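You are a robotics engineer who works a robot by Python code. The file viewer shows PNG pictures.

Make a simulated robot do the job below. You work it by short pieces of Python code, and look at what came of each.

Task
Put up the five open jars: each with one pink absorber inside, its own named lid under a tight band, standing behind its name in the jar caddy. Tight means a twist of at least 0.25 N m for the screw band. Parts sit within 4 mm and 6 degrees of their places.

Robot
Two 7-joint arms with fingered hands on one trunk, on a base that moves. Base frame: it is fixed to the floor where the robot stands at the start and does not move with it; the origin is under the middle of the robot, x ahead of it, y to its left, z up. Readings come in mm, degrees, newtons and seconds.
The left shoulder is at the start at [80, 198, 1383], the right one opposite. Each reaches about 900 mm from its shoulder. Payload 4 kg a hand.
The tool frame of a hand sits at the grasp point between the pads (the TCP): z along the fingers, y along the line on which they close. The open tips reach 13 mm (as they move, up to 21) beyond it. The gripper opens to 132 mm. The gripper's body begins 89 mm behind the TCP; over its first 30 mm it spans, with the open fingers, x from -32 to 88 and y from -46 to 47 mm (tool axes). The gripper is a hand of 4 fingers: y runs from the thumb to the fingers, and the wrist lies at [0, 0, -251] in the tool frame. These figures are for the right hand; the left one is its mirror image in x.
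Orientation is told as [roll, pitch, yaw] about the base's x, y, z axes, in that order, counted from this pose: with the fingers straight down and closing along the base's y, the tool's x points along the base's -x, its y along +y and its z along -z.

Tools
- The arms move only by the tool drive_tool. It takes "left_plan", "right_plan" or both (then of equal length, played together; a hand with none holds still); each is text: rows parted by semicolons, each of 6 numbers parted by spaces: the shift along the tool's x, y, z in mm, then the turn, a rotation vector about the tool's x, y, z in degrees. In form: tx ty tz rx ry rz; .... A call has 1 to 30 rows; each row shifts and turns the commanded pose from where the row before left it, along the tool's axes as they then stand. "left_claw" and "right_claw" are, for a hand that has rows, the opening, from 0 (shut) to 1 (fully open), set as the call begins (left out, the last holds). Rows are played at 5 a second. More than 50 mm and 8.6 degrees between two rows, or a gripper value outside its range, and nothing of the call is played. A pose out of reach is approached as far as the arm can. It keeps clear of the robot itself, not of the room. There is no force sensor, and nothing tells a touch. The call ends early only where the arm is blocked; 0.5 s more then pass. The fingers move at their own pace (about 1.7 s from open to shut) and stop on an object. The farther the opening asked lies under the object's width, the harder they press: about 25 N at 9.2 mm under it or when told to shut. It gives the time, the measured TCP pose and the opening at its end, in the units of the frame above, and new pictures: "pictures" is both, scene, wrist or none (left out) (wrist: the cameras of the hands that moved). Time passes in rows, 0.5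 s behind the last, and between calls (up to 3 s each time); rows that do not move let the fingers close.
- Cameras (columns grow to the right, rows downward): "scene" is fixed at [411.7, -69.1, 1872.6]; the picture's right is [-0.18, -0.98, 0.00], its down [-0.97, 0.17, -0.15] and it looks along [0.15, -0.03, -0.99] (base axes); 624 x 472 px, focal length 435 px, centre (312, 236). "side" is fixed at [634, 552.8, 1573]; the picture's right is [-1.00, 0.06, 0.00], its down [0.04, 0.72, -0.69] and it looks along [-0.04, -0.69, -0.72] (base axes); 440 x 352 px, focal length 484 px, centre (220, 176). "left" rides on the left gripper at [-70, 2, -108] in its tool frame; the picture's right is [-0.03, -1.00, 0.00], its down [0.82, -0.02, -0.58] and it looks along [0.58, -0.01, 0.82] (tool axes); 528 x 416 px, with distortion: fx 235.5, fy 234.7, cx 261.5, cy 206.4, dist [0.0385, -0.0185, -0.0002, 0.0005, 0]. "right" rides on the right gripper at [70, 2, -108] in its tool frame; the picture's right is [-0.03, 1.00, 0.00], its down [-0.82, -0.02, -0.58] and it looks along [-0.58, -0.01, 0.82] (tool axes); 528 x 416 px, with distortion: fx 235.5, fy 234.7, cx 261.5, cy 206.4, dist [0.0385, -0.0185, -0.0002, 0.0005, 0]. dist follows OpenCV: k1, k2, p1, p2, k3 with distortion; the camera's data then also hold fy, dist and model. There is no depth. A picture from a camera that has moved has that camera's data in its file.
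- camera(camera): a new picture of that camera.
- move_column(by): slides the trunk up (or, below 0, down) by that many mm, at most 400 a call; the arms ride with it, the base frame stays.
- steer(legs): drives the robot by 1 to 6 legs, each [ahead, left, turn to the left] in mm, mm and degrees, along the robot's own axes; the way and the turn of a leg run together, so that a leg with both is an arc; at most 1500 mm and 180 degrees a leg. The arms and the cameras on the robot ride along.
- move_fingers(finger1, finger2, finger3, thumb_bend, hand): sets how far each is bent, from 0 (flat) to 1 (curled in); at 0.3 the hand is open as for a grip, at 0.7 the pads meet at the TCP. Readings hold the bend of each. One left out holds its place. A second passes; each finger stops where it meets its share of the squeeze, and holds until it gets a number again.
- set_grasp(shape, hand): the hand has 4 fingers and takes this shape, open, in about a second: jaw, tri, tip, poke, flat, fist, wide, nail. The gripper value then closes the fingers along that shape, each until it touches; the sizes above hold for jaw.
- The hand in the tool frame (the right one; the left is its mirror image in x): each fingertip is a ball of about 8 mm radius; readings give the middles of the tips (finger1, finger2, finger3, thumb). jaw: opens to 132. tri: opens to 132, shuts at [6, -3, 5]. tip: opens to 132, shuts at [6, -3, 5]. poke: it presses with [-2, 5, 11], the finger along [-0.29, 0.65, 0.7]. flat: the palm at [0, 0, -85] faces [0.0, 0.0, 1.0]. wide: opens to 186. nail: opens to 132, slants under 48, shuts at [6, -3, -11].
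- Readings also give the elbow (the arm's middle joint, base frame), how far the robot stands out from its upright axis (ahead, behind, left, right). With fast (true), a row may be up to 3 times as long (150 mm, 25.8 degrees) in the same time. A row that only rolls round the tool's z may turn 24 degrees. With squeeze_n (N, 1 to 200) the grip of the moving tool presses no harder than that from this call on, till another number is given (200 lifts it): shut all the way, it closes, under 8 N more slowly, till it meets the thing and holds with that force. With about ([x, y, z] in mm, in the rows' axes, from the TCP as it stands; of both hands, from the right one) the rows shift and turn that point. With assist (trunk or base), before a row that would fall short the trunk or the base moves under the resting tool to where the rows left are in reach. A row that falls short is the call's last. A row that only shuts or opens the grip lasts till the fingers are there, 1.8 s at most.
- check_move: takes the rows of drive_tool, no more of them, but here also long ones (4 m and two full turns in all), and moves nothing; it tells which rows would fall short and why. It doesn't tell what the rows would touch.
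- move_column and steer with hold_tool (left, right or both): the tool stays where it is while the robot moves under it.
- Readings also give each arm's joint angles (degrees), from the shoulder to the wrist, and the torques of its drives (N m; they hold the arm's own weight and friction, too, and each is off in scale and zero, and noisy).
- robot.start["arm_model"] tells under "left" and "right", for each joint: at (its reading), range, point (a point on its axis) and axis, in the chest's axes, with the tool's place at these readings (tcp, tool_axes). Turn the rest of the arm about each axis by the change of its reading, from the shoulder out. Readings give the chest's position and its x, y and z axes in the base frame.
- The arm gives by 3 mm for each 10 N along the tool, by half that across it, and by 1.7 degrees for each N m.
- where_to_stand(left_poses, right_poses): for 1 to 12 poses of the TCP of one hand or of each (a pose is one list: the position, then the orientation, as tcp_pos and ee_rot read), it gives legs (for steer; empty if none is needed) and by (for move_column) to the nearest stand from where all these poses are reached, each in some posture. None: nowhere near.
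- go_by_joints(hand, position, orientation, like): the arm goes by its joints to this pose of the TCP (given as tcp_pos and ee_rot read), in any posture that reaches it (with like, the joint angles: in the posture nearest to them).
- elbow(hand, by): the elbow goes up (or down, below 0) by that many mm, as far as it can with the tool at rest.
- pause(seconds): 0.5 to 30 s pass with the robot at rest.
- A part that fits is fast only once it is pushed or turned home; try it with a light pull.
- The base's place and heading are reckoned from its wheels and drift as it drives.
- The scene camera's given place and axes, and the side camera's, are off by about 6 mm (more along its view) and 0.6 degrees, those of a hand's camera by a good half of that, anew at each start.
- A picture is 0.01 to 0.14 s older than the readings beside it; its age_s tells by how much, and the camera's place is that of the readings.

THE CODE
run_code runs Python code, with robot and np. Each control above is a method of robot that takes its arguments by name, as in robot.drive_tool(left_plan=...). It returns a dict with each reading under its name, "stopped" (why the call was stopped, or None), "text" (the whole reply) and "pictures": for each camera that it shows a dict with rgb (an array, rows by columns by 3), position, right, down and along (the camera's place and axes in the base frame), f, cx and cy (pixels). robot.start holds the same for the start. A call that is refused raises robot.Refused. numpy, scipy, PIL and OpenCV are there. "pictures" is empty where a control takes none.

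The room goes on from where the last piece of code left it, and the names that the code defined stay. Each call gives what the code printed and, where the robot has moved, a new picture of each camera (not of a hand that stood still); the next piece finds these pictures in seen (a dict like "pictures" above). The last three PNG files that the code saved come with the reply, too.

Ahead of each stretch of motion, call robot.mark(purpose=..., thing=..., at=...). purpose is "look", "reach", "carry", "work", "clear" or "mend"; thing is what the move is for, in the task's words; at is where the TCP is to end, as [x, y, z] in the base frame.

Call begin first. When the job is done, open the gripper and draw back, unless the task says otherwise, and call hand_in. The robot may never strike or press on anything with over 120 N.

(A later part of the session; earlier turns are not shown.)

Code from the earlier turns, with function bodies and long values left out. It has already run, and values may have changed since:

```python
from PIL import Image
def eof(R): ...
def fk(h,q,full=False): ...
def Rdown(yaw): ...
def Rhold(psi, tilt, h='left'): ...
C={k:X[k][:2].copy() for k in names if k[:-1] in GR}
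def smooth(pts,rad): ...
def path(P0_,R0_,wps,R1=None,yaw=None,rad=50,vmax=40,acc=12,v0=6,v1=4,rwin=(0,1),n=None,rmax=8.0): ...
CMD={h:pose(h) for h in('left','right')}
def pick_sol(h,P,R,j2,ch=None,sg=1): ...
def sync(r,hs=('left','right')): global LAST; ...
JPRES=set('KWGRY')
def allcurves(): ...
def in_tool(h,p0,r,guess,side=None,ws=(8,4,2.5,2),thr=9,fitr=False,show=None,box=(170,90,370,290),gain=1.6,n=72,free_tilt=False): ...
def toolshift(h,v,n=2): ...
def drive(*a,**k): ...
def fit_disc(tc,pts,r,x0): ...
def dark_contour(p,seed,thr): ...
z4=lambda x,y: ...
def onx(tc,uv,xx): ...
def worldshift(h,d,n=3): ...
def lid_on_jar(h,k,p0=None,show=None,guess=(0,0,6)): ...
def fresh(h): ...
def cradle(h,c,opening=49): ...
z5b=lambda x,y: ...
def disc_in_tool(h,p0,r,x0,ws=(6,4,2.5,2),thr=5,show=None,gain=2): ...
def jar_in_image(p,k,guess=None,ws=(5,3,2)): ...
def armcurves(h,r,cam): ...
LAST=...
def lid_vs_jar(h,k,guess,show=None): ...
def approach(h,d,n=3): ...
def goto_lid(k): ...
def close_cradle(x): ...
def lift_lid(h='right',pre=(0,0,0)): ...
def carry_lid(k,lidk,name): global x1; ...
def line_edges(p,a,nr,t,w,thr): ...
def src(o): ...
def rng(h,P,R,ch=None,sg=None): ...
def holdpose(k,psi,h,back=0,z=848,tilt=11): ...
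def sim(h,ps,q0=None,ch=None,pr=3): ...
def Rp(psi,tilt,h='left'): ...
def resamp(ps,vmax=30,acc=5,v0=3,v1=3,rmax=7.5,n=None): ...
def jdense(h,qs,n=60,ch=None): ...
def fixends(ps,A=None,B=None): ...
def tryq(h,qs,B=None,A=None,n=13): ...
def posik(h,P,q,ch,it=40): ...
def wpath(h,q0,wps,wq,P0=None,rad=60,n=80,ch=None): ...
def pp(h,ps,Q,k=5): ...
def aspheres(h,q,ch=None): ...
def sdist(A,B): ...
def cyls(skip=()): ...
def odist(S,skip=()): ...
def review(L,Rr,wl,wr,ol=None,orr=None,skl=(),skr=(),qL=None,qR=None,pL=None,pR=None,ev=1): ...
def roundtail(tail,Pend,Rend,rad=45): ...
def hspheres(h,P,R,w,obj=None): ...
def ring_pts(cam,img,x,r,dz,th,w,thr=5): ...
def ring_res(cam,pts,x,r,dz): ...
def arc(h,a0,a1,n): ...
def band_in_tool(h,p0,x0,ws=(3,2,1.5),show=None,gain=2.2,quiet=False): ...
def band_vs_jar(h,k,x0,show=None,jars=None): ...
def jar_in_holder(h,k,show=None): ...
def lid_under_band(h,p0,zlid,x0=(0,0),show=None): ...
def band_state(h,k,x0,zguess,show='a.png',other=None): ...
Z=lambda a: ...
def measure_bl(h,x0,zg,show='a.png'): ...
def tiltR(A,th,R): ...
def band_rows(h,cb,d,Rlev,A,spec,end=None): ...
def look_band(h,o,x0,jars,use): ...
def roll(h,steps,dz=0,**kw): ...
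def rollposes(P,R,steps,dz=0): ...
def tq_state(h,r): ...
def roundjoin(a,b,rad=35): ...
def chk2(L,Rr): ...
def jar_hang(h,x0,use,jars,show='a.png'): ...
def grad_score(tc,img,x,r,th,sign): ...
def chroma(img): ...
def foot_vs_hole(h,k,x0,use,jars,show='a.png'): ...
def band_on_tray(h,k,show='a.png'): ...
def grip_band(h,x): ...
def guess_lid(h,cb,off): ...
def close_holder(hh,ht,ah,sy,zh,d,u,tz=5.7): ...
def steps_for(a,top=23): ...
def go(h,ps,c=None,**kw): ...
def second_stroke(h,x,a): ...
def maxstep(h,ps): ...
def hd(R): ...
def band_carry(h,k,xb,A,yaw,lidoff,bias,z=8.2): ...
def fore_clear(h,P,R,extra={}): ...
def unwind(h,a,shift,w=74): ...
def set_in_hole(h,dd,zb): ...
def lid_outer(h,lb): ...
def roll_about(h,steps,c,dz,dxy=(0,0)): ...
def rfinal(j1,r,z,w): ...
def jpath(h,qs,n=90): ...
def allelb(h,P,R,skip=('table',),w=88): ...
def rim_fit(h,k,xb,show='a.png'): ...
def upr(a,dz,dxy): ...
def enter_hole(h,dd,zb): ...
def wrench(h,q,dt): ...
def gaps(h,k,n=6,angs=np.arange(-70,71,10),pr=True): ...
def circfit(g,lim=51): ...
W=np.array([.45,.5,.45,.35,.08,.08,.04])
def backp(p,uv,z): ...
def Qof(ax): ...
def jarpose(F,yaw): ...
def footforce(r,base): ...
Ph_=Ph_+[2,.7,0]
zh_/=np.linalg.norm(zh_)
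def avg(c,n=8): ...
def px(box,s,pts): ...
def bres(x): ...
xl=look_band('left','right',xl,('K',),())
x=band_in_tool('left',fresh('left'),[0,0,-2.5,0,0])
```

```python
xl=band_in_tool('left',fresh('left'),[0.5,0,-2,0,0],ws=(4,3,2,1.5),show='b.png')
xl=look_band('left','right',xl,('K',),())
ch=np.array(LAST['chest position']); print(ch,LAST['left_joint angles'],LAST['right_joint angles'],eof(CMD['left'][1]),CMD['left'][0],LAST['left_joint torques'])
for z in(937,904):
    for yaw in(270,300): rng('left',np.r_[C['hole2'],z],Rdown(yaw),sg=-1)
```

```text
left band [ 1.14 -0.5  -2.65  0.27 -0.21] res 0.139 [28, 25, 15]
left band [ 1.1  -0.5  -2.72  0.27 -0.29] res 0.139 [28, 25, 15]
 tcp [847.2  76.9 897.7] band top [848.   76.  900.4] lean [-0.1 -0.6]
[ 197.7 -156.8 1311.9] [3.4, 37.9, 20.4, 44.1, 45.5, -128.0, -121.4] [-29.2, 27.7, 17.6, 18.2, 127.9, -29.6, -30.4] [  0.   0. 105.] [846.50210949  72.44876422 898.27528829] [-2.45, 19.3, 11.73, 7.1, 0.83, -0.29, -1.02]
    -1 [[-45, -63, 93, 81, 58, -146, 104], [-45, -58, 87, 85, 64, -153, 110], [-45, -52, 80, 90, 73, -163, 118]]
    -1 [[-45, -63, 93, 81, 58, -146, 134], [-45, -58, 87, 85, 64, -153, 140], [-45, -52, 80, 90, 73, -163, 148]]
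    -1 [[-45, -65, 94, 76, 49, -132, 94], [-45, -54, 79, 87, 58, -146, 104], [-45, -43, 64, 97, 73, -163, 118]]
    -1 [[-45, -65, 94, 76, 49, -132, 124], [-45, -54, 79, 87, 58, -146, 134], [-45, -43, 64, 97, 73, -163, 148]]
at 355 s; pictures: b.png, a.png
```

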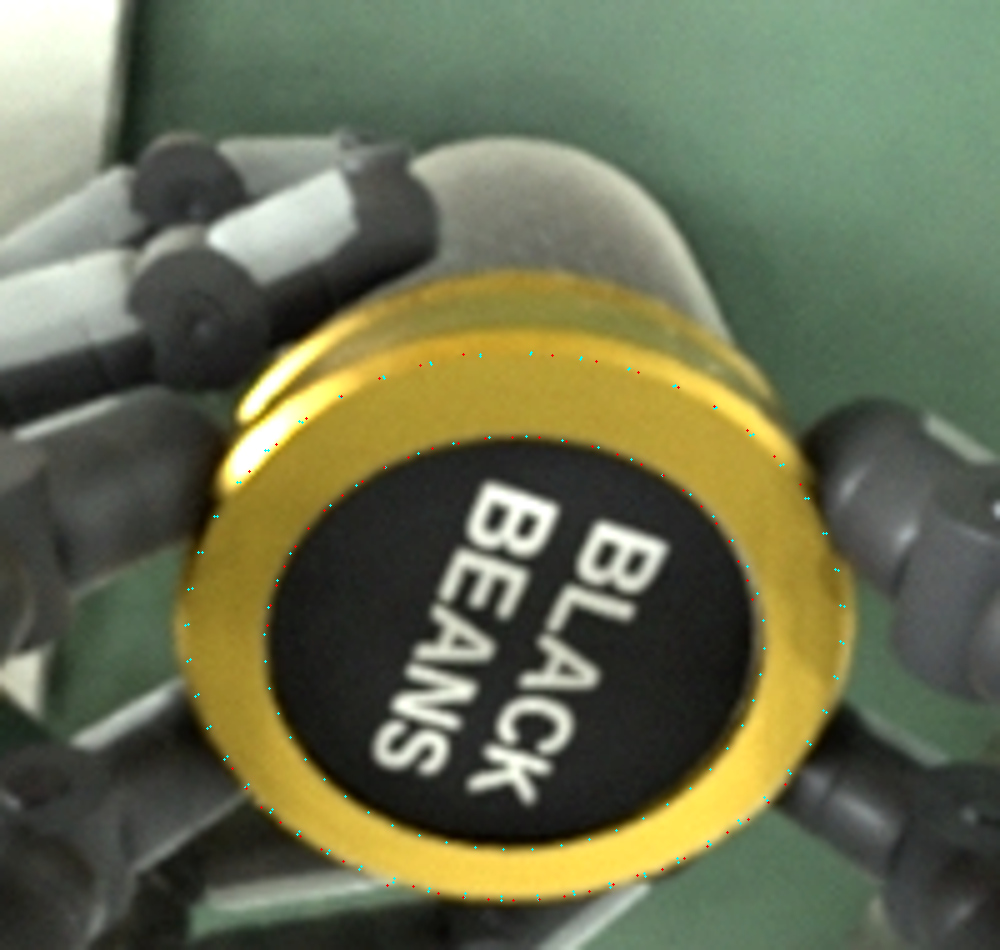

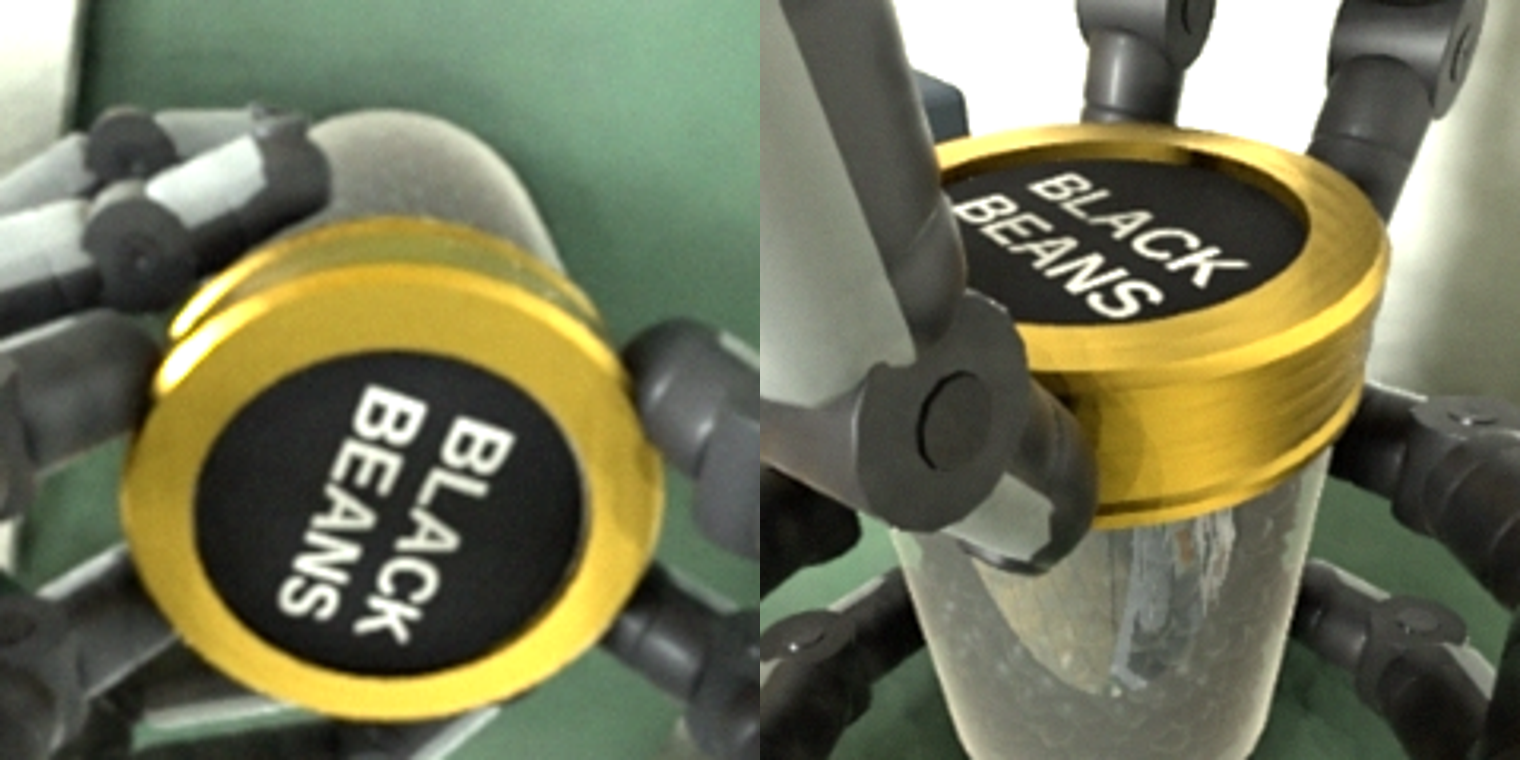

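```python
JPRES.discard('K')
for dz in(0,30,60,100):
    print(dz)
    for z in(945,904): rng('left',np.r_[C['hole2'],z],Rdown(275),ch=ch+[0,0,dz],sg=-1)
Pl,Rl=CMD['left']; Pr,Rr_=CMD['right']
hov2=np.r_[C['hole2']+[0.,0.],938.]
LP=path(Pl,Rl,[Pl+[0,0,52],[610,-143,948],np.r_[C['hole2'],945],hov2],yaw=280-105,rwin=(.04,.8),vmax=34,acc=8,rad=[25,70,10],v0=5,v1=3,rmax=8.4); print(len(LP))
Pe=np.array([838,-305,1010.]); Re=Rhold(38,8,'right')
S=smooth([Pr,Ph_-zh_*100+[0,0,44],[800,-165,940],Pe],[50,70]); s=np.r_[0,np.cumsum(np.linalg.norm(np.diff(S,axis=0),axis=1))]
dense=[(np.array([np.interp(t*s[-1],s,S[:,j]) for j in range(3)]),Rhold(np.interp(t,[0,.45,1],[53,53,38]),np.interp(t,[0,.17,.35,1],[12,15,15,8]),'right')) for t in np.linspace(0,1,120)]
RP=[(Pr,Rr_)]*2+resamp(fixends(dense,A=(Pr,Rr_)),vmax=34,acc=7,v0=5,v1=4); print(len(RP))
LP=[(Pl,Rl)]*min(5,30-len(LP))+LP; RP=RP+[RP[-1]]*(len(LP)-len(RP))
_=review(LP,RP,59,88,ol='jar',skl=('table',),ev=1)
print(maxstep('left',LP),maxstep('right',RP)); chk2(LP,RP)
```

```text
0
    -1 [[-45, -63, 95, 81, 60, -148, 111], [-45, -58, 88, 85, 67, -156, 117], [-45, -54, 84, 88, 73, -163, 123]]
    -1 [[-45, -65, 94, 76, 49, -132, 99], [-45, -54, 79, 87, 58, -146, 109], [-45, -43, 64, 97, 73, -163, 123]]
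30
    -1 [[-45, -65, 95, 77, 51, -136, 101], [-45, -55, 82, 86, 60, -148, 111], [-45, -46, 70, 94, 73, -163, 123]]
    -1 [[-45, -65, 93, 72, 43, -124, 93], [-45, -51, 72, 88, 54, -140, 104], [-45, -33, 45, 106, 73, -163, 123]]
60
    -1 [[-45, -65, 93, 74, 45, -127, 95], [-45, -52, 74, 87, 55, -142, 105], [-45, -37, 53, 102, 73, -163, 123]]
    -1 [[-45, -66, 94, 66, 38, -115, 88], [-45, -47, 64, 89, 50, -134, 100], [-45, -19, 18, 119, 73, -163, 123]]
100
    -1 [[-45, -66, 94, 66, 38, -115, 88], [-45, -47, 64, 88, 50, -134, 100], [-45, -20, 20, 118, 73, -163, 123]]
    -1 [[-45, -64, 93, 58, 33, -105, 83], [-45, -45, 59, 85, 43, -124, 93], [-45, 0, -24, 135, 58, -146, 109]]
28
19
0 L [847, 72, 898] [3, 38, 20, 44, 46, -128, -123] ('tray', 40) | R [848, 71, 847] [-28, 30, 15, 17, 128, -32, -30] ('tray', 18) | LR 7
1 L [847, 72, 898] [3, 38, 20, 44, 46, -128, -123] ('tray', 40) | R [848, 71, 847] [-28, 30, 15, 17, 128, -32, -30] ('tray', 18) | LR 7
2 L [847, 72, 907] [3, 38, 21, 44, 47, -130, -121] ('tray', 44) | R [843, 66, 850] [-28, 24, 23, 16, 124, -32, -27] ('tray', 20) | LR 8
3 L [847, 72, 923] [3, 37, 24, 44, 49, -133, -117] ('tray', 53) | R [835, 55, 856] [-27, 17, 34, 15, 119, -31, -21] ('tray', 25) | LR 8
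4 L [844, 70, 940] [3, 36, 28, 43, 52, -137, -106] ('tray', 62) | R [824, 40, 865] [-27, 8, 46, 13, 113, -31, -16] ('tray', 31) | LR 14
5 L [833, 60, 950] [2, 32, 34, 43, 54, -141, -94] ('tray', 62) | R [809, 20, 876] [-25, -2, 60, 11, 107, -32, -10] ('tray', 42) | LR 17
6 L [820, 48, 950] [1, 27, 40, 43, 56, -143, -83] ('tray', 56) | R [796, -7, 889] [-22, -11, 71, 10, 104, -34, -6] ('cY', 50) | LR 18
7 L [806, 36, 950] [-1, 22, 46, 43, 57, -144, -73] ('tray', 50) | R [791, -37, 901] [-19, -18, 78, 10, 102, -38, -3] ('cY', 56) | LR 18
8 L [793, 24, 950] [-2, 17, 51, 43, 58, -145, -62] ('tray', 46) | R [792, -68, 911] [-14, -21, 82, 11, 102, -44, 0] ('cY', 64) | LR 20
9 L [780, 12, 950] [-3, 13, 56, 43, 58, -146, -52] ('tray', 44) | R [795, -99, 920] [-9, -24, 85, 11, 102, -48, 1] ('cW', 70) | LR 20
10 L [766, -1, 950] [-5, 8, 61, 43, 59, -146, -42] ('tray', 44) | R [798, -130, 930] [-6, -28, 88, 12, 103, -51, 2] ('cW', 69) | LR 25
11 L [753, -13, 949] [-6, 4, 66, 42, 59, -146, -33] ('tray', 44) | R [802, -160, 941] [-2, -30, 90, 13, 103, -53, 3] ('cW', 72) | LR 34
12 L [740, -25, 949] [-8, 0, 70, 42, 58, -146, -23] ('tray', 44) | R [808, -190, 954] [2, -31, 92, 14, 103, -55, 4] ('cW', 78) | LR 48
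13 L [726, -37, 949] [-10, -4, 74, 41, 58, -145, -13] ('tray', 44) | R [815, -219, 967] [6, -32, 94, 14, 104, -57, 6] ('cW', 87) | LR 69
14 L [713, -49, 949] [-12, -8, 78, 41, 57, -145, -4] ('tray', 43) | R [822, -247, 981] [9, -32, 95, 14, 104, -59, 7] ('pump', 84) | LR 93
15 L [700, -61, 949] [-14, -12, 82, 40, 57, -144, 5] ('tray', 43) | R [828, -270, 992] [12, -31, 95, 15, 103, -60, 9] ('pump', 80) | LR 109
16 L [686, -74, 949] [-16, -15, 86, 40, 56, -143, 15] ('tray', 43) | R [833, -287, 1001] [14, -31, 95, 16, 104, -61, 10] ('pump', 79) | LR 118
17 L [673, -86, 949] [-18, -19, 89, 39, 55, -142, 24] ('tray', 43) | R [836, -299, 1007] [15, -30, 95, 16, 104, -62, 11] ('pump', 78) | LR 123
18 L [660, -98, 948] [-20, -22, 93, 39, 54, -140, 34] ('tray', 43) | R [838, -305, 1010] [16, -30, 95, 16, 104, -62, 11] ('pump', 78) | LR 125
19 L [646, -109, 948] [-22, -26, 95, 39, 54, -140, 44] ('tray', 43) | R [838, -305, 1010] [16, -30, 95, 16, 104, -62, 11] ('pump', 78) | LR 124
20 L [631, -119, 948] [-24, -28, 95, 43, 55, -141, 55] ('tray', 43) | R [838, -305, 1010] [16, -30, 95, 16, 104, -62, 11] ('pump', 78) | LR 126
21 L [615, -128, 948] [-26, -31, 95, 47, 56, -143, 67] ('tray', 42) | R [838, -305, 1010] [16, -30, 95, 16, 104, -62, 11] ('pump', 78) | LR 132
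22 L [598, -134, 948] [-29, -35, 95, 51, 58, -145, 79] ('tray', 42) | R [838, -305, 1010] [16, -30, 95, 16, 104, -62, 11] ('pump', 78) | LR 141
23 L [581, -140, 947] [-31, -38, 95, 55, 59, -146, 90] ('tray', 42) | R [838, -305, 1010] [16, -30, 95, 16, 104, -62, 11] ('pump', 78) | LR 138
24 L [563, -143, 947] [-33, -42, 95, 59, 60, -147, 101] ('caddy', 34) | R [838, -305, 1010] [16, -30, 95, 16, 104, -62, 11] ('pump', 78) | LR 133
25 L [531, -145, 946] [-36, -49, 95, 67, 61, -149, 107] ('caddy', 16) | R [838, -305, 1010] [16, -30, 95, 16, 104, -62, 11] ('pump', 78) | LR 122
26 L [502, -146, 946] [-40, -55, 95, 73, 61, -149, 111] ('caddy', 12) | R [838, -305, 1010] [16, -30, 95, 16, 104, -62, 11] ('pump', 78) | LR 112
27 L [480, -147, 945] [-43, -60, 95, 78, 61, -149, 113] ('caddy', 11) | R [838, -305, 1010] [16, -30, 95, 16, 104, -62, 11] ('pump', 78) | LR 105
28 L [466, -147, 944] [-45, -62, 94, 80, 60, -148, 115] ('caddy', 10) | R [838, -305, 1010] [16, -30, 95, 16, 104, -62, 11] ('pump', 78) | LR 100
29 L [463, -147, 938] [-45, -62, 93, 81, 59, -147, 114] ('caddy', 4) | R [838, -305, 1010] [16, -30, 95, 16, 104, -62, 11] ('pump', 78) | LR 100
(np.float64(31.7), np.float64(8.18)) (np.float64(32.7), np.float64(2.22))
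30 2 ['every row is in reach']
at 355 s; pictures: scene, side
```

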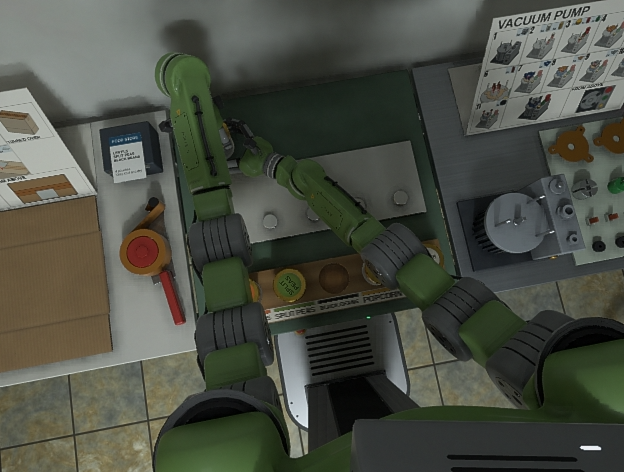

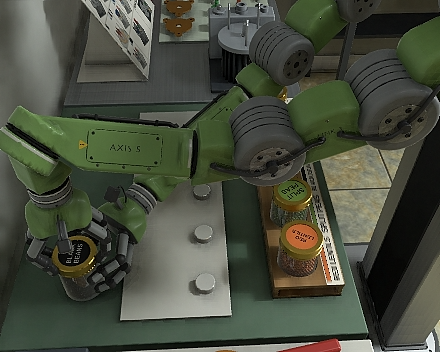

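```python
LP=path(Pl,Rl,[Pl+[0,0,52],[615,-143,948],np.r_[C['hole2'],945],hov2],yaw=272-105,rwin=(.04,.88),vmax=34,acc=9,rad=[25,70,10],v0=5,v1=3,rmax=8.45); print(len(LP))
Pe=np.array([862,-315,1005.])
S=smooth([Pr,Ph_-zh_*100+[0,0,42],[826,-170,935],Pe],[50,70]); s=np.r_[0,np.cumsum(np.linalg.norm(np.diff(S,axis=0),axis=1))]
dense=[(np.array([np.interp(t*s[-1],s,S[:,j]) for j in range(3)]),Rhold(np.interp(t,[0,.25,1],[53,53,38]),np.interp(t,[0,.17,.35,1],[12,15,15,8]),'right')) for t in np.linspace(0,1,120)]
RP=[(Pr,Rr_)]*2+resamp(fixends(dense,A=(Pr,Rr_)),vmax=38,acc=8,v0=5,v1=4); print(len(RP))
LP=[(Pl,Rl)]*min(5,30-len(LP))+LP; RP=RP+[RP[-1]]*(len(LP)-len(RP)); N=len(LP)
_=review(LP,RP,59,88,ol='jar',skl=('table',),ev=1)
QL=sim('left',LP,pr=0); QR=sim('right',RP,pr=0)
m=[sdist(np.r_[hspheres('left',*LP[i],59,'jar'),aspheres('left',QL[i])],np.r_[hspheres('right',*RP[i],88),aspheres('right',QR[i])]) for i in range(N)]
print(N,min(m),min(m[6:]),QR[:,1].min(),maxstep('left',LP),maxstep('right',RP))
```

```text
25
18
0 L [847, 72, 898] [3, 38, 20, 44, 46, -128, -123] ('tray', 40) | R [848, 71, 847] [-28, 30, 15, 17, 128, -32, -30] ('tray', 18) | LR 7
1 L [847, 72, 898] [3, 38, 20, 44, 46, -128, -123] ('tray', 40) | R [848, 71, 847] [-28, 30, 15, 17, 128, -32, -30] ('tray', 18) | LR 7
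2 L [847, 72, 898] [3, 38, 20, 44, 46, -128, -123] ('tray', 40) | R [843, 65, 850] [-28, 24, 23, 16, 124, -32, -26] ('tray', 20) | LR 7
3 L [847, 72, 898] [3, 38, 20, 44, 46, -128, -123] ('tray', 40) | R [834, 54, 857] [-27, 16, 35, 15, 119, -31, -21] ('tray', 25) | LR 9
4 L [847, 72, 898] [3, 38, 20, 44, 46, -128, -123] ('tray', 40) | R [821, 37, 866] [-26, 6, 48, 13, 112, -31, -15] ('tray', 31) | LR 8
5 L [847, 72, 908] [3, 38, 21, 44, 47, -130, -121] ('tray', 44) | R [806, 14, 878] [-25, -4, 62, 11, 106, -32, -9] ('tray', 43) | LR 27
6 L [846, 72, 926] [3, 37, 24, 44, 49, -133, -116] ('tray', 54) | R [796, -17, 891] [-21, -13, 73, 11, 103, -36, -5] ('cY', 51) | LR 43
7 L [841, 67, 945] [3, 35, 30, 43, 53, -138, -104] ('tray', 64) | R [798, -52, 902] [-17, -19, 79, 11, 102, -38, -2] ('cY', 58) | LR 55
8 L [826, 53, 950] [1, 29, 37, 44, 56, -142, -91] ('tray', 59) | R [806, -86, 912] [-13, -22, 82, 11, 102, -41, -1] ('cY', 66) | LR 54
9 L [810, 39, 950] [0, 24, 43, 44, 57, -144, -80] ('tray', 52) | R [814, -120, 921] [-8, -23, 84, 12, 102, -45, 0] ('cW', 69) | LR 59
10 L [795, 24, 950] [-2, 18, 49, 44, 58, -146, -68] ('tray', 46) | R [822, -153, 932] [-4, -24, 85, 12, 103, -48, 1] ('cW', 72) | LR 69
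11 L [779, 10, 950] [-4, 13, 55, 44, 59, -147, -58] ('tray', 44) | R [830, -187, 945] [1, -25, 87, 12, 103, -52, 3] ('cW', 78) | LR 83
12 L [763, -5, 949] [-5, 8, 61, 44, 60, -147, -47] ('tray', 44) | R [838, -219, 959] [5, -25, 88, 12, 103, -55, 5] ('cW', 86) | LR 101
13 L [748, -19, 949] [-7, 3, 66, 43, 60, -147, -37] ('tray', 44) | R [846, -250, 974] [9, -24, 89, 12, 104, -58, 6] ('pump', 84) | LR 121
14 L [732, -34, 949] [-9, -2, 71, 43, 59, -147, -27] ('tray', 44) | R [852, -276, 986] [12, -23, 90, 11, 104, -60, 8] ('pump', 80) | LR 137
15 L [716, -49, 949] [-12, -6, 75, 43, 59, -146, -17] ('tray', 43) | R [857, -295, 996] [14, -22, 90, 11, 104, -61, 9] ('pump', 78) | LR 147
16 L [701, -63, 949] [-14, -10, 80, 42, 58, -145, -7] ('tray', 43) | R [860, -308, 1002] [16, -21, 90, 11, 104, -62, 10] ('pump', 77) | LR 151
17 L [685, -78, 949] [-16, -15, 84, 42, 57, -144, 3] ('tray', 43) | R [862, -315, 1005] [16, -20, 90, 11, 104, -63, 10] ('pump', 77) | LR 152
18 L [669, -92, 949] [-19, -19, 88, 41, 56, -143, 13] ('tray', 43) | R [862, -315, 1005] [16, -20, 90, 11, 104, -63, 10] ('pump', 77) | LR 148
19 L [653, -106, 948] [-21, -23, 91, 41, 55, -142, 23] ('tray', 43) | R [862, -315, 1005] [16, -20, 90, 11, 104, -63, 10] ('pump', 77) | LR 146
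20 L [636, -119, 948] [-24, -27, 95, 41, 54, -141, 33] ('tray', 43) | R [862, -315, 1005] [16, -20, 90, 11, 104, -63, 10] ('pump', 77) | LR 148
21 L [617, -129, 948] [-27, -31, 95, 46, 56, -143, 46] ('tray', 42) | R [862, -315, 1005] [16, -20, 90, 11, 104, -63, 10] ('pump', 77) | LR 153
22 L [597, -136, 948] [-29, -35, 95, 51, 58, -145, 58] ('tray', 42) | R [862, -315, 1005] [16, -20, 90, 11, 104, -63, 10] ('pump', 77) | LR 145
23 L [576, -142, 947] [-31, -39, 95, 56, 59, -147, 70] ('tray', 42) | R [862, -315, 1005] [16, -20, 90, 11, 104, -63, 10] ('pump', 77) | LR 133
24 L [555, -144, 947] [-34, -43, 95, 61, 60, -148, 82] ('caddy', 28) | R [862, -315, 1005] [16, -20, 90, 11, 104, -63, 10] ('pump', 77) | LR 123
25 L [533, -145, 946] [-36, -48, 95, 66, 61, -149, 94] ('caddy', 16) | R [862, -315, 1005] [16, -20, 90, 11, 104, -63, 10] ('pump', 77) | LR 118
26 L [508, -146, 946] [-39, -54, 95, 72, 61, -149, 102] ('caddy', 12) | R [862, -315, 1005] [16, -20, 90, 11, 104, -63, 10] ('pump', 77) | LR 110
27 L [483, -146, 945] [-42, -59, 95, 77, 61, -149, 105] ('caddy', 11) | R [862, -315, 1005] [16, -20, 90, 11, 104, -63, 10] ('pump', 77) | LR 102
28 L [467, -147, 944] [-45, -62, 94, 80, 60, -148, 107] ('caddy', 10) | R [862, -315, 1005] [16, -20, 90, 11, 104, -63, 10] ('pump', 77) | LR 98
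29 L [463, -147, 938] [-45, -62, 93, 81, 59, -147, 106] ('caddy', 4) | R [862, -315, 1005] [16, -20, 90, 11, 104, -63, 10] ('pump', 77) | LR 99
30 6.95698123849742 42.57333840474159 -24.98177491980662 (np.float64(25.6), np.float64(8.37)) (np.float64(36.3), np.float64(1.87))
at 355 s; pictures: none, as the robot has not moved
```

```python
own=[round(sdist(hspheres('left',*LP[i],59)[-8:-4],aspheres('left',QL[i])[10:17])) for i in range(N)]; print(own)
ok=chk2(LP,RP); print(ok)
assert min(own)>8 and ok
robot.mark(purpose='carry',thing='black beans jar to its place in the jar caddy',at=hov2.round().tolist())
r=drive(LP,RP,rc=88)
```

```text
[104, 104, 104, 104, 104, 102, 94, 78, 63, 49, 37, 27, 20, 18, 18, 21, 28, 39, 52, 66, 81, 92, 99, 106, 112, 119, 123, 125, 127, 128]
30 2 ['every row is in reach']
True
t 363.2 stopped None chest [194.2, -158.7, 1311.6]
  left [463.8, -147.3, 937.6] [0.2, -0.3, -88.0] err [0.7, -0.3, -0.4] [-0.29, -0.21, 0.0] w 58.3 
    q [-44.3, -57.7, 87.1, 85.3, 63.5, -151.8, 109.9] tq [0.19, 4.27, 9.84, 8.28, 0.07, -0.12, -0.25] 
    tips [[-18.5, 36.5, 5.4], [18.6, 37.2, 5.0], [18.6, -38.1, 5.1], [-18.4, -36.9, 5.0]]
  right [862.8, -316.1, 1005.3] [-0.4, 82.1, -142.5] err [0.8, -1.1, 0.3] [0.1, -0.05, -0.1] w 87.9 
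    q [15.9, -20.2, 83.1, 21.1, 101.7, -62.7, 15.1] tq [-0.07, 6.88, 11.19, 8.88, 0.69, 0.25, 0.05] 
    tips [[17.6, 52.7, 5.2], [-18.7, 52.9, 4.2], [-17.6, -51.4, 5.4], [18.7, -51.9, 6.1]]
at 363 s; pictures: scene, right, left, side
```

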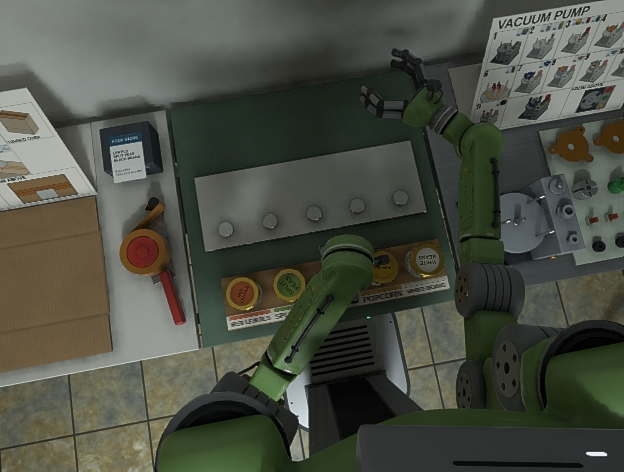

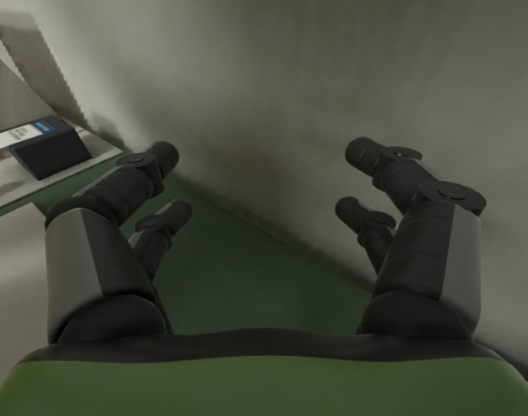

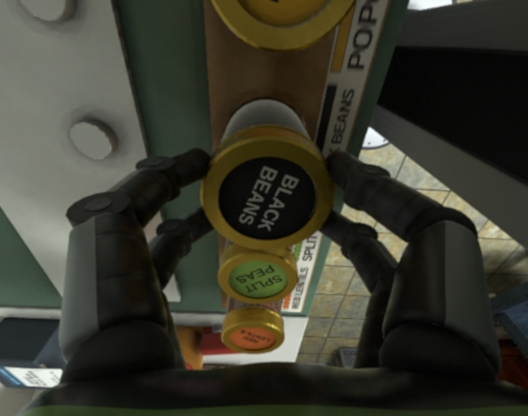

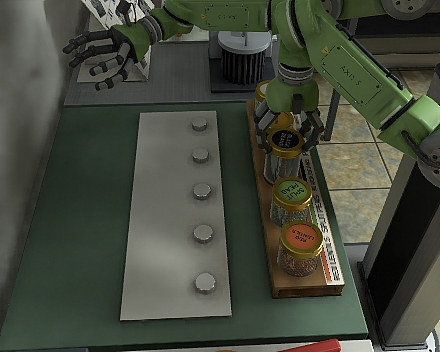

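```python
p0=fresh('left'); xk=band_in_tool('left',p0,xl)
dK=rim_fit('left','hole2',xk)
g=gaps('left','hole2',angs=np.arange(-60,61,10)); circfit(g)
baseK=np.array(LAST['left_joint torques'])
```

```text
left band [ 1.27 -0.49 -2.13 -0.    0.72] res 0.144 [28, 24, 15]
 foot [ 2.9 -0.5 94.9] 51 hole [  3.2  -0.6 100.6] 12 expected [  2.   -1.  100.6] foot-hole (base) [ 0.1 -0.2  5.8] true-cmd [ 0.4 -2.3 -1.3]
ang [-60 -50 -40 -30 -20 -10   0  10  20  30  40  50  60] 
jar [34.7 34.2 33.8 33.4 33.2 33.  32.8 32.9 32.9 33.1 33.3 33.6 34.5] 
rim [35.7 35.3 35.1 34.6 34.3 34.5 34.4 33.3 32.8 33.1 34.3 33.6 33.1] 
gap [ 0.9  1.1  1.3  1.1  1.1  1.5  1.6  0.4 -0.1  0.   1.   0.  -1.3]
jar r0, right, toward camera [35.77 -0.36 -2.9 ]
rim r0, right, toward camera [35.94 -1.16 -2.13]
gap r0, right, toward camera [ 0.17 -0.8   0.77]
at 363 s; pictures: a.png
```

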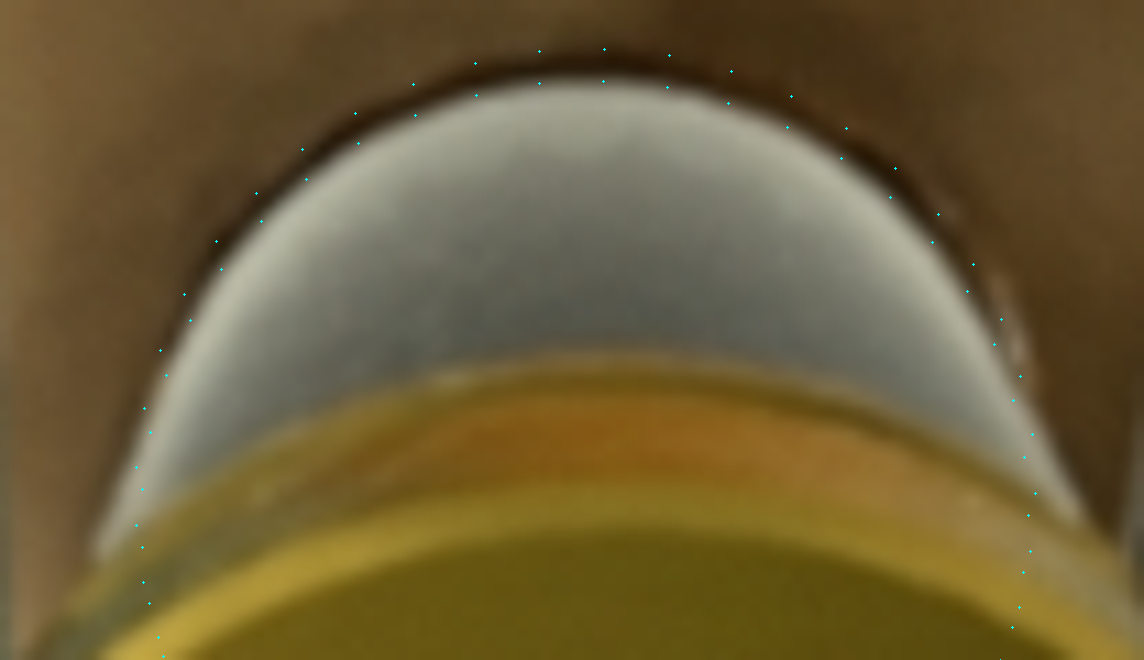

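```python
ft=np.array([2.9,-.5,94.9]); ax=ft-xk[:3]; ax/=np.linalg.norm(ax); ax=ax*[.7,1,1]+[0,1e-6,0]; ax/=np.linalg.norm(ax); Qj=Qof(ax)
P,R=CMD['left']; Fc=P+R@ft+[-.2,.2,0]; u_=np.array([np.cos(np.radians(145)),np.sin(np.radians(145)),0]); e0=max(LAST['left_tcp_pos'][2]-P[2],0)
ps=[jarpose(Fc+u_*s+[0,0,dz],y) for s,dz,y in((0,-2.5,272),(0,-5.8,271),(0,-8.6,269),(.2,-10.6,266),(.6,-12,262),(1,-13,258.5),(1.1,-13.8,256.5))]
robot.mark(purpose='carry',thing='black beans jar to its place in the jar caddy',at=[463,-147,905])
r=go('left',ps); F=footforce(r,baseK); e=r['left_tcp_pos'][2]-CMD['left'][0][2]-e0; print('extra',e)
zb=r['left_tcp_pos'][2]-xk[2]-99; print('bottom',zb)
if e<2 and F[2]<3 and zb<828:
    P,R=CMD['left']; dz=zb-809+1.6
    r=go('left',[(P-u_*.6*min(1,2*f)+[0,0,-dz*f],R) for f in(.2,.48,.73,.9,1)]); F=footforce(r,baseK)
```

```text
t 365.1 stopped None chest [193.6, -159.1, 1311.5]
  left [461.3, -146.7, 928.1] [0.5, -1.1, -103.1] err [-0.2, -1.6, 3.9] [-0.53, -0.38, 0.41] w 58.3 
    q [-43.7, -55.3, 81.3, 89.2, 64.2, -151.9, 94.5] tq [-0.3, 1.32, 5.88, 4.24, 0.1, -0.48, -0.51] 
    tips [[-18.5, 36.5, 5.4], [18.6, 37.2, 5.0], [18.6, -38.1, 5.1], [-18.4, -36.9, 5.0]]
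force on foot [ 1.4 -1.4  9.5] res [-1.1  1.   1.4 -2.1  0.7 -0.9 -6.7]
extra 3.8723531663650874
bottom 831.2306799048779
at 365 s; pictures: scene, left, side
```

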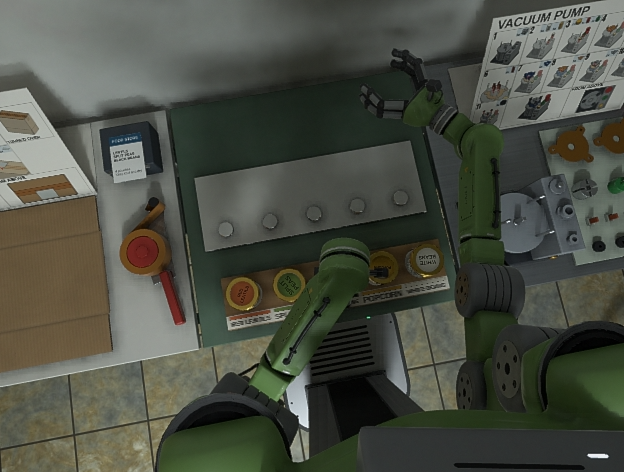

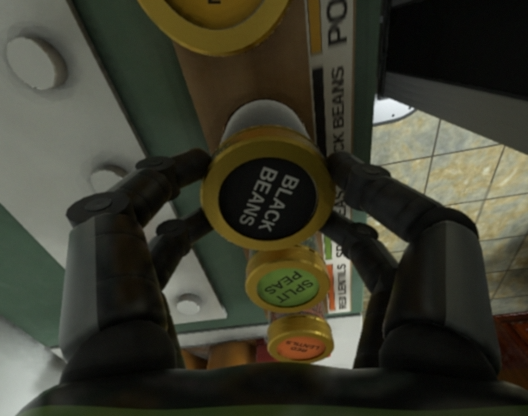

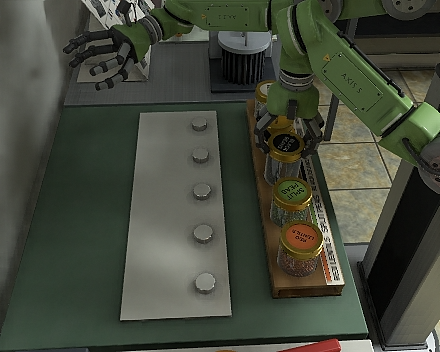

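```python
p0=fresh('left'); xk2=band_in_tool('left',p0,xk)
dK=rim_fit('left','hole2',xk2)
g=gaps('left','hole2',angs=np.arange(-60,61,10)); circfit(g)
img=avg('left',16); Image.fromarray((np.clip(img/110,0,1)**.6*255).astype(np.uint8)).crop((210,92,320,157)).resize((1540,910),Image.LANCZOS).save('b.png')
q=LAST['left_joint angles']; p,r_,pts,axs=fk('left',np.array(q,float),True); dt=np.array(LAST['left_joint torques'])-baseK; res=[]
for a in range(0,360,30):
    X=p+r_@np.array([3,0,95.])+35.5*np.array([np.cos(np.radians(a)),np.sin(np.radians(a)),0]); Jm=np.cross(axs,(X-pts)/1000)[:6]
    F=np.linalg.lstsq(Jm/W[:6,None],-dt[:6]/W[:6],rcond=None)[0]; print(a,round(float(np.sum(((Jm@F+dt[:6])/W[:6])**2)),1),F.round(1))
```

```text
left band [ 1.38 -0.61 -2.47 -0.99  1.02] res 0.175 [30, 25, 15]
 foot [ 3.1 -0.2 94.5] 48 hole [ 2.1 -0.1 90.8] 6 expected [ 1.5  1.5 90.8] foot-hole (base) [ 0.1  0.9 -3.8] true-cmd [ 1.  -1.9  2.6]
ang [-60 -50 -40 -30 -20 -10   0  10  20  30  40  50  60] 
jar [33.  33.1 33.2 33.4 33.6 33.9 34.  34.4 34.6 35.  35.2 35.4 36. ] 
rim [34.  34.7 34.3 34.2 33.9 34.5 34.9 35.1 34.7 34.9 35.3 35.4 35.1] 
gap [ 1.   1.6  1.1  0.7  0.4  0.7  0.8  0.7  0.1 -0.1  0.1 -0.  -0.9]
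jar r0, right, toward camera [34.55  1.55 -0.44]
rim r0, right, toward camera [35.61  0.7  -1.03]
gap r0, right, toward camera [ 1.06 -0.85 -0.59]
0 9.8 [ 1.2 -1.8  8.7]
30 11.6 [ 1.5 -2.3  8.5]
60 12.7 [ 1.8 -2.6  8.5]
90 12.7 [ 2.1 -2.7  8.6]
120 12.0 [ 2.3 -2.5  8.9]
150 10.8 [ 2.5 -2.   9.2]
180 9.5 [ 2.5 -1.4  9.4]
210 8.3 [ 2.3 -0.9  9.5]
240 7.3 [ 1.9 -0.6  9.5]
270 6.8 [ 1.5 -0.5  9.4]
300 7.0 [ 1.2 -0.7  9.2]
330 8.1 [ 1.1 -1.2  9. ]
at 365 s; pictures: a.png, b.png
```

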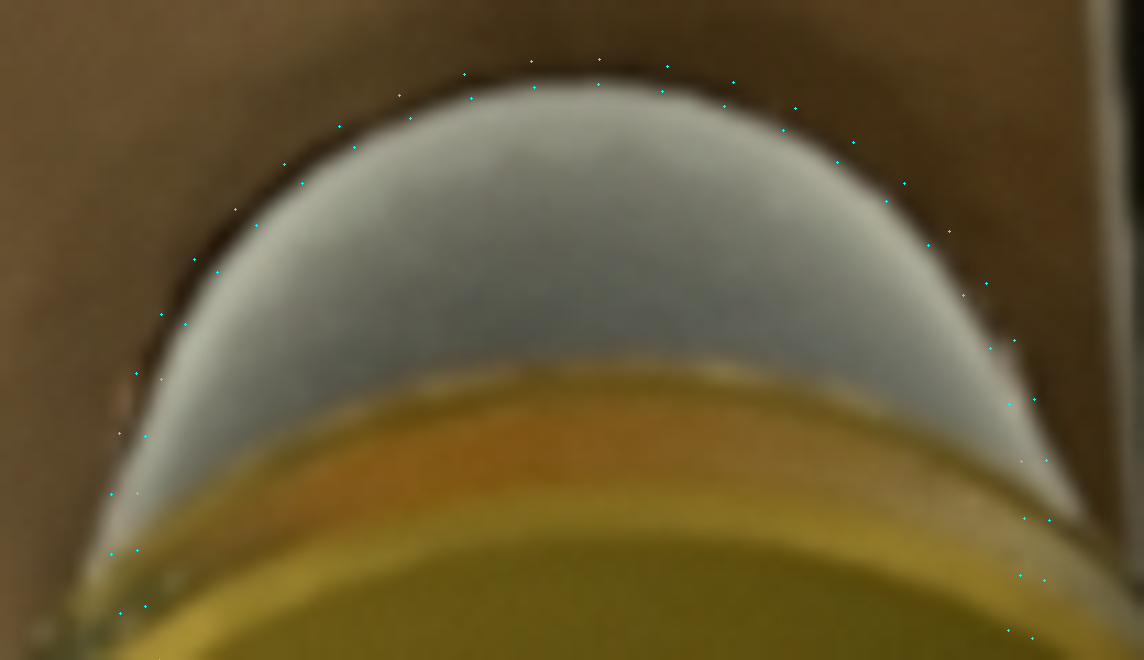

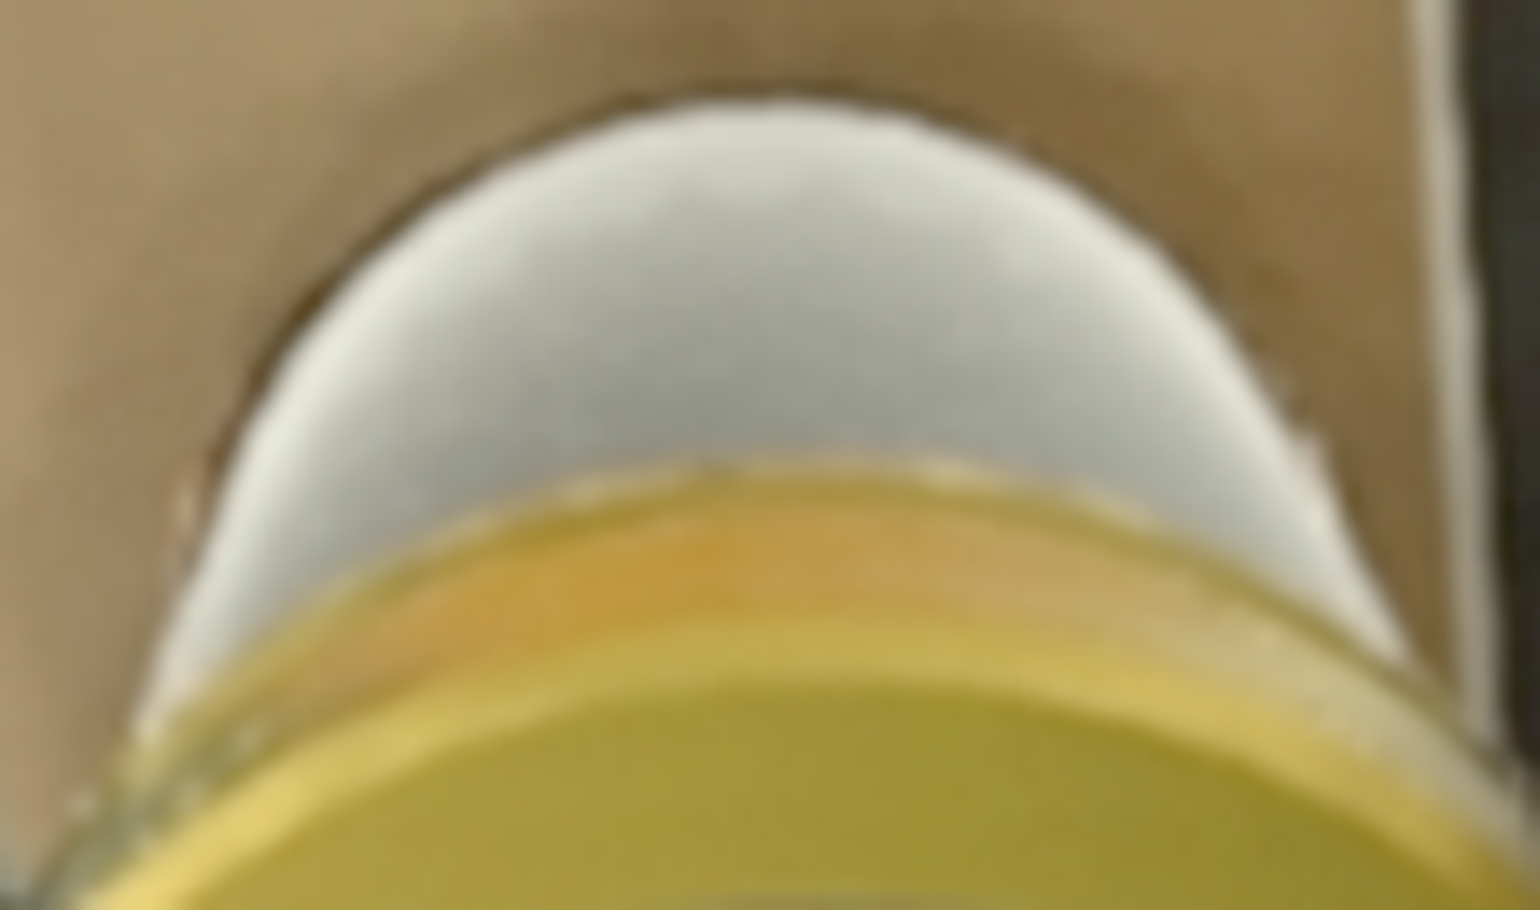

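```python
P,R=CMD['left']; Fc=P+R@ft; dd=np.array([2.2,.6,0])
ps=[jarpose(Fc+dd*a+[0,0,dz],y) for a,dz,y in((.3,3.5,257),(.8,5,263),(1,5.2,269),(1,5.2,272))]
robot.mark(purpose='mend',thing='black beans jar, binding in the mouth of its caddy hole',at=ps[-1][0].round().tolist())
r=go('left',ps); F=footforce(r,baseK)
```

```text
t 366.4 stopped None chest [194.4, -159.4, 1310.3]
  left [464.1, -145.2, 928.4] [-0.1, -0.9, -88.0] err [-0.1, -0.8, -1.0] [-0.23, 0.1, -0.0] w 58.3 
    q [-43.3, -57.0, 84.3, 87.1, 63.1, -150.6, 108.1] tq [1.0, 3.49, 10.0, 6.99, -0.57, -0.87, -0.19] 
    tips [[-18.5, 36.5, 5.4], [18.6, 37.2, 5.0], [18.6, -38.1, 5.1], [-18.4, -36.9, 5.0]]
force on foot [-0.4 -2.5  0.5] res [ 0.6  0.1  2.  -2.2  0.1 -0.   1.6]
at 366 s; pictures: scene, left, side
```

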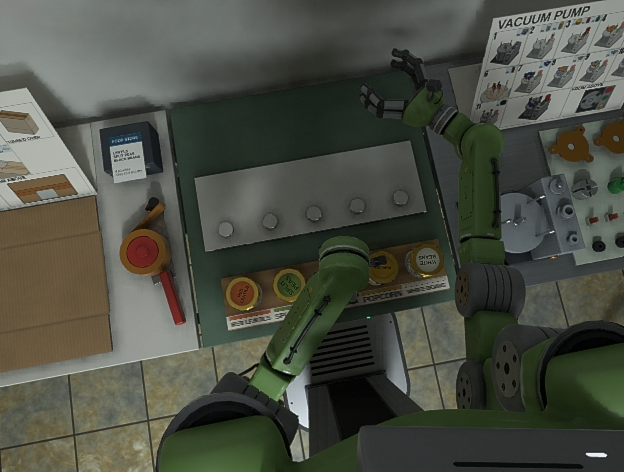

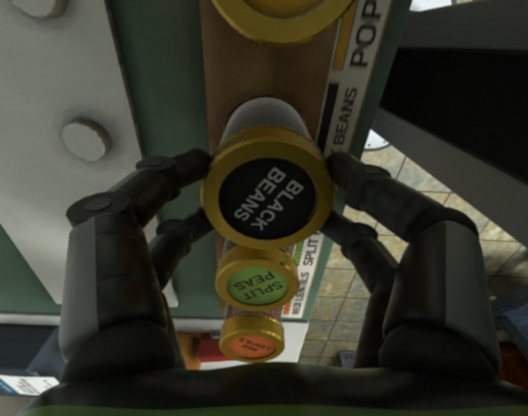

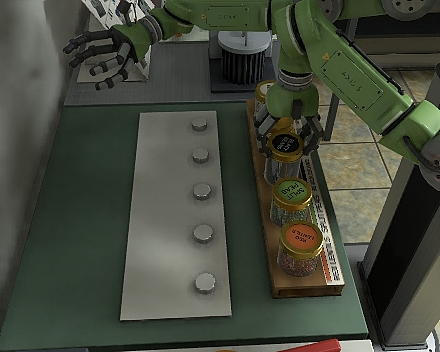

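```python
p0=fresh('left'); xk3=band_in_tool('left',p0,xk)
dK=rim_fit('left','hole2',xk3)
g=gaps('left','hole2',angs=np.arange(-60,61,10)); circfit(g)
img=avg('left',16); Image.fromarray((np.clip(img/110,0,1)**.6*255).astype(np.uint8)).crop((210,92,320,157)).resize((1540,910),Image.LANCZOS).save('b.png')
```

```text
left band [ 1.6  -0.61 -2.08 -0.27 -0.17] res 0.193 [29, 23, 15]
 foot [ 1.3 -0.6 94.9] 48 hole [ 0.3 -0.5 91. ] 8 expected [-0.7 -0.9 91. ] foot-hole (base) [-0.1  0.9 -4. ] true-cmd [-0.5 -1.4 -2.4]
ang [-60 -50 -40 -30 -20 -10   0  10  20  30  40  50  60] 
jar [34.5 34.3 34.2 34.1 33.9 33.7 33.6 33.6 33.8 33.8 33.8 33.9 34.3] 
rim [35.5 35.8 35.4 34.8 34.7 35.1 34.8 34.  33.3 33.6 34.3 34.1 33.6] 
gap [ 1.1  1.5  1.3  0.8  0.8  1.3  1.2  0.3 -0.5 -0.2  0.5  0.2 -0.8]
jar r0, right, toward camera [34.86 -0.27 -1.16]
rim r0, right, toward camera [35.96 -1.2  -1.68]
gap r0, right, toward camera [ 1.1  -0.93 -0.52]
at 366 s; pictures: a.png, b.png
```

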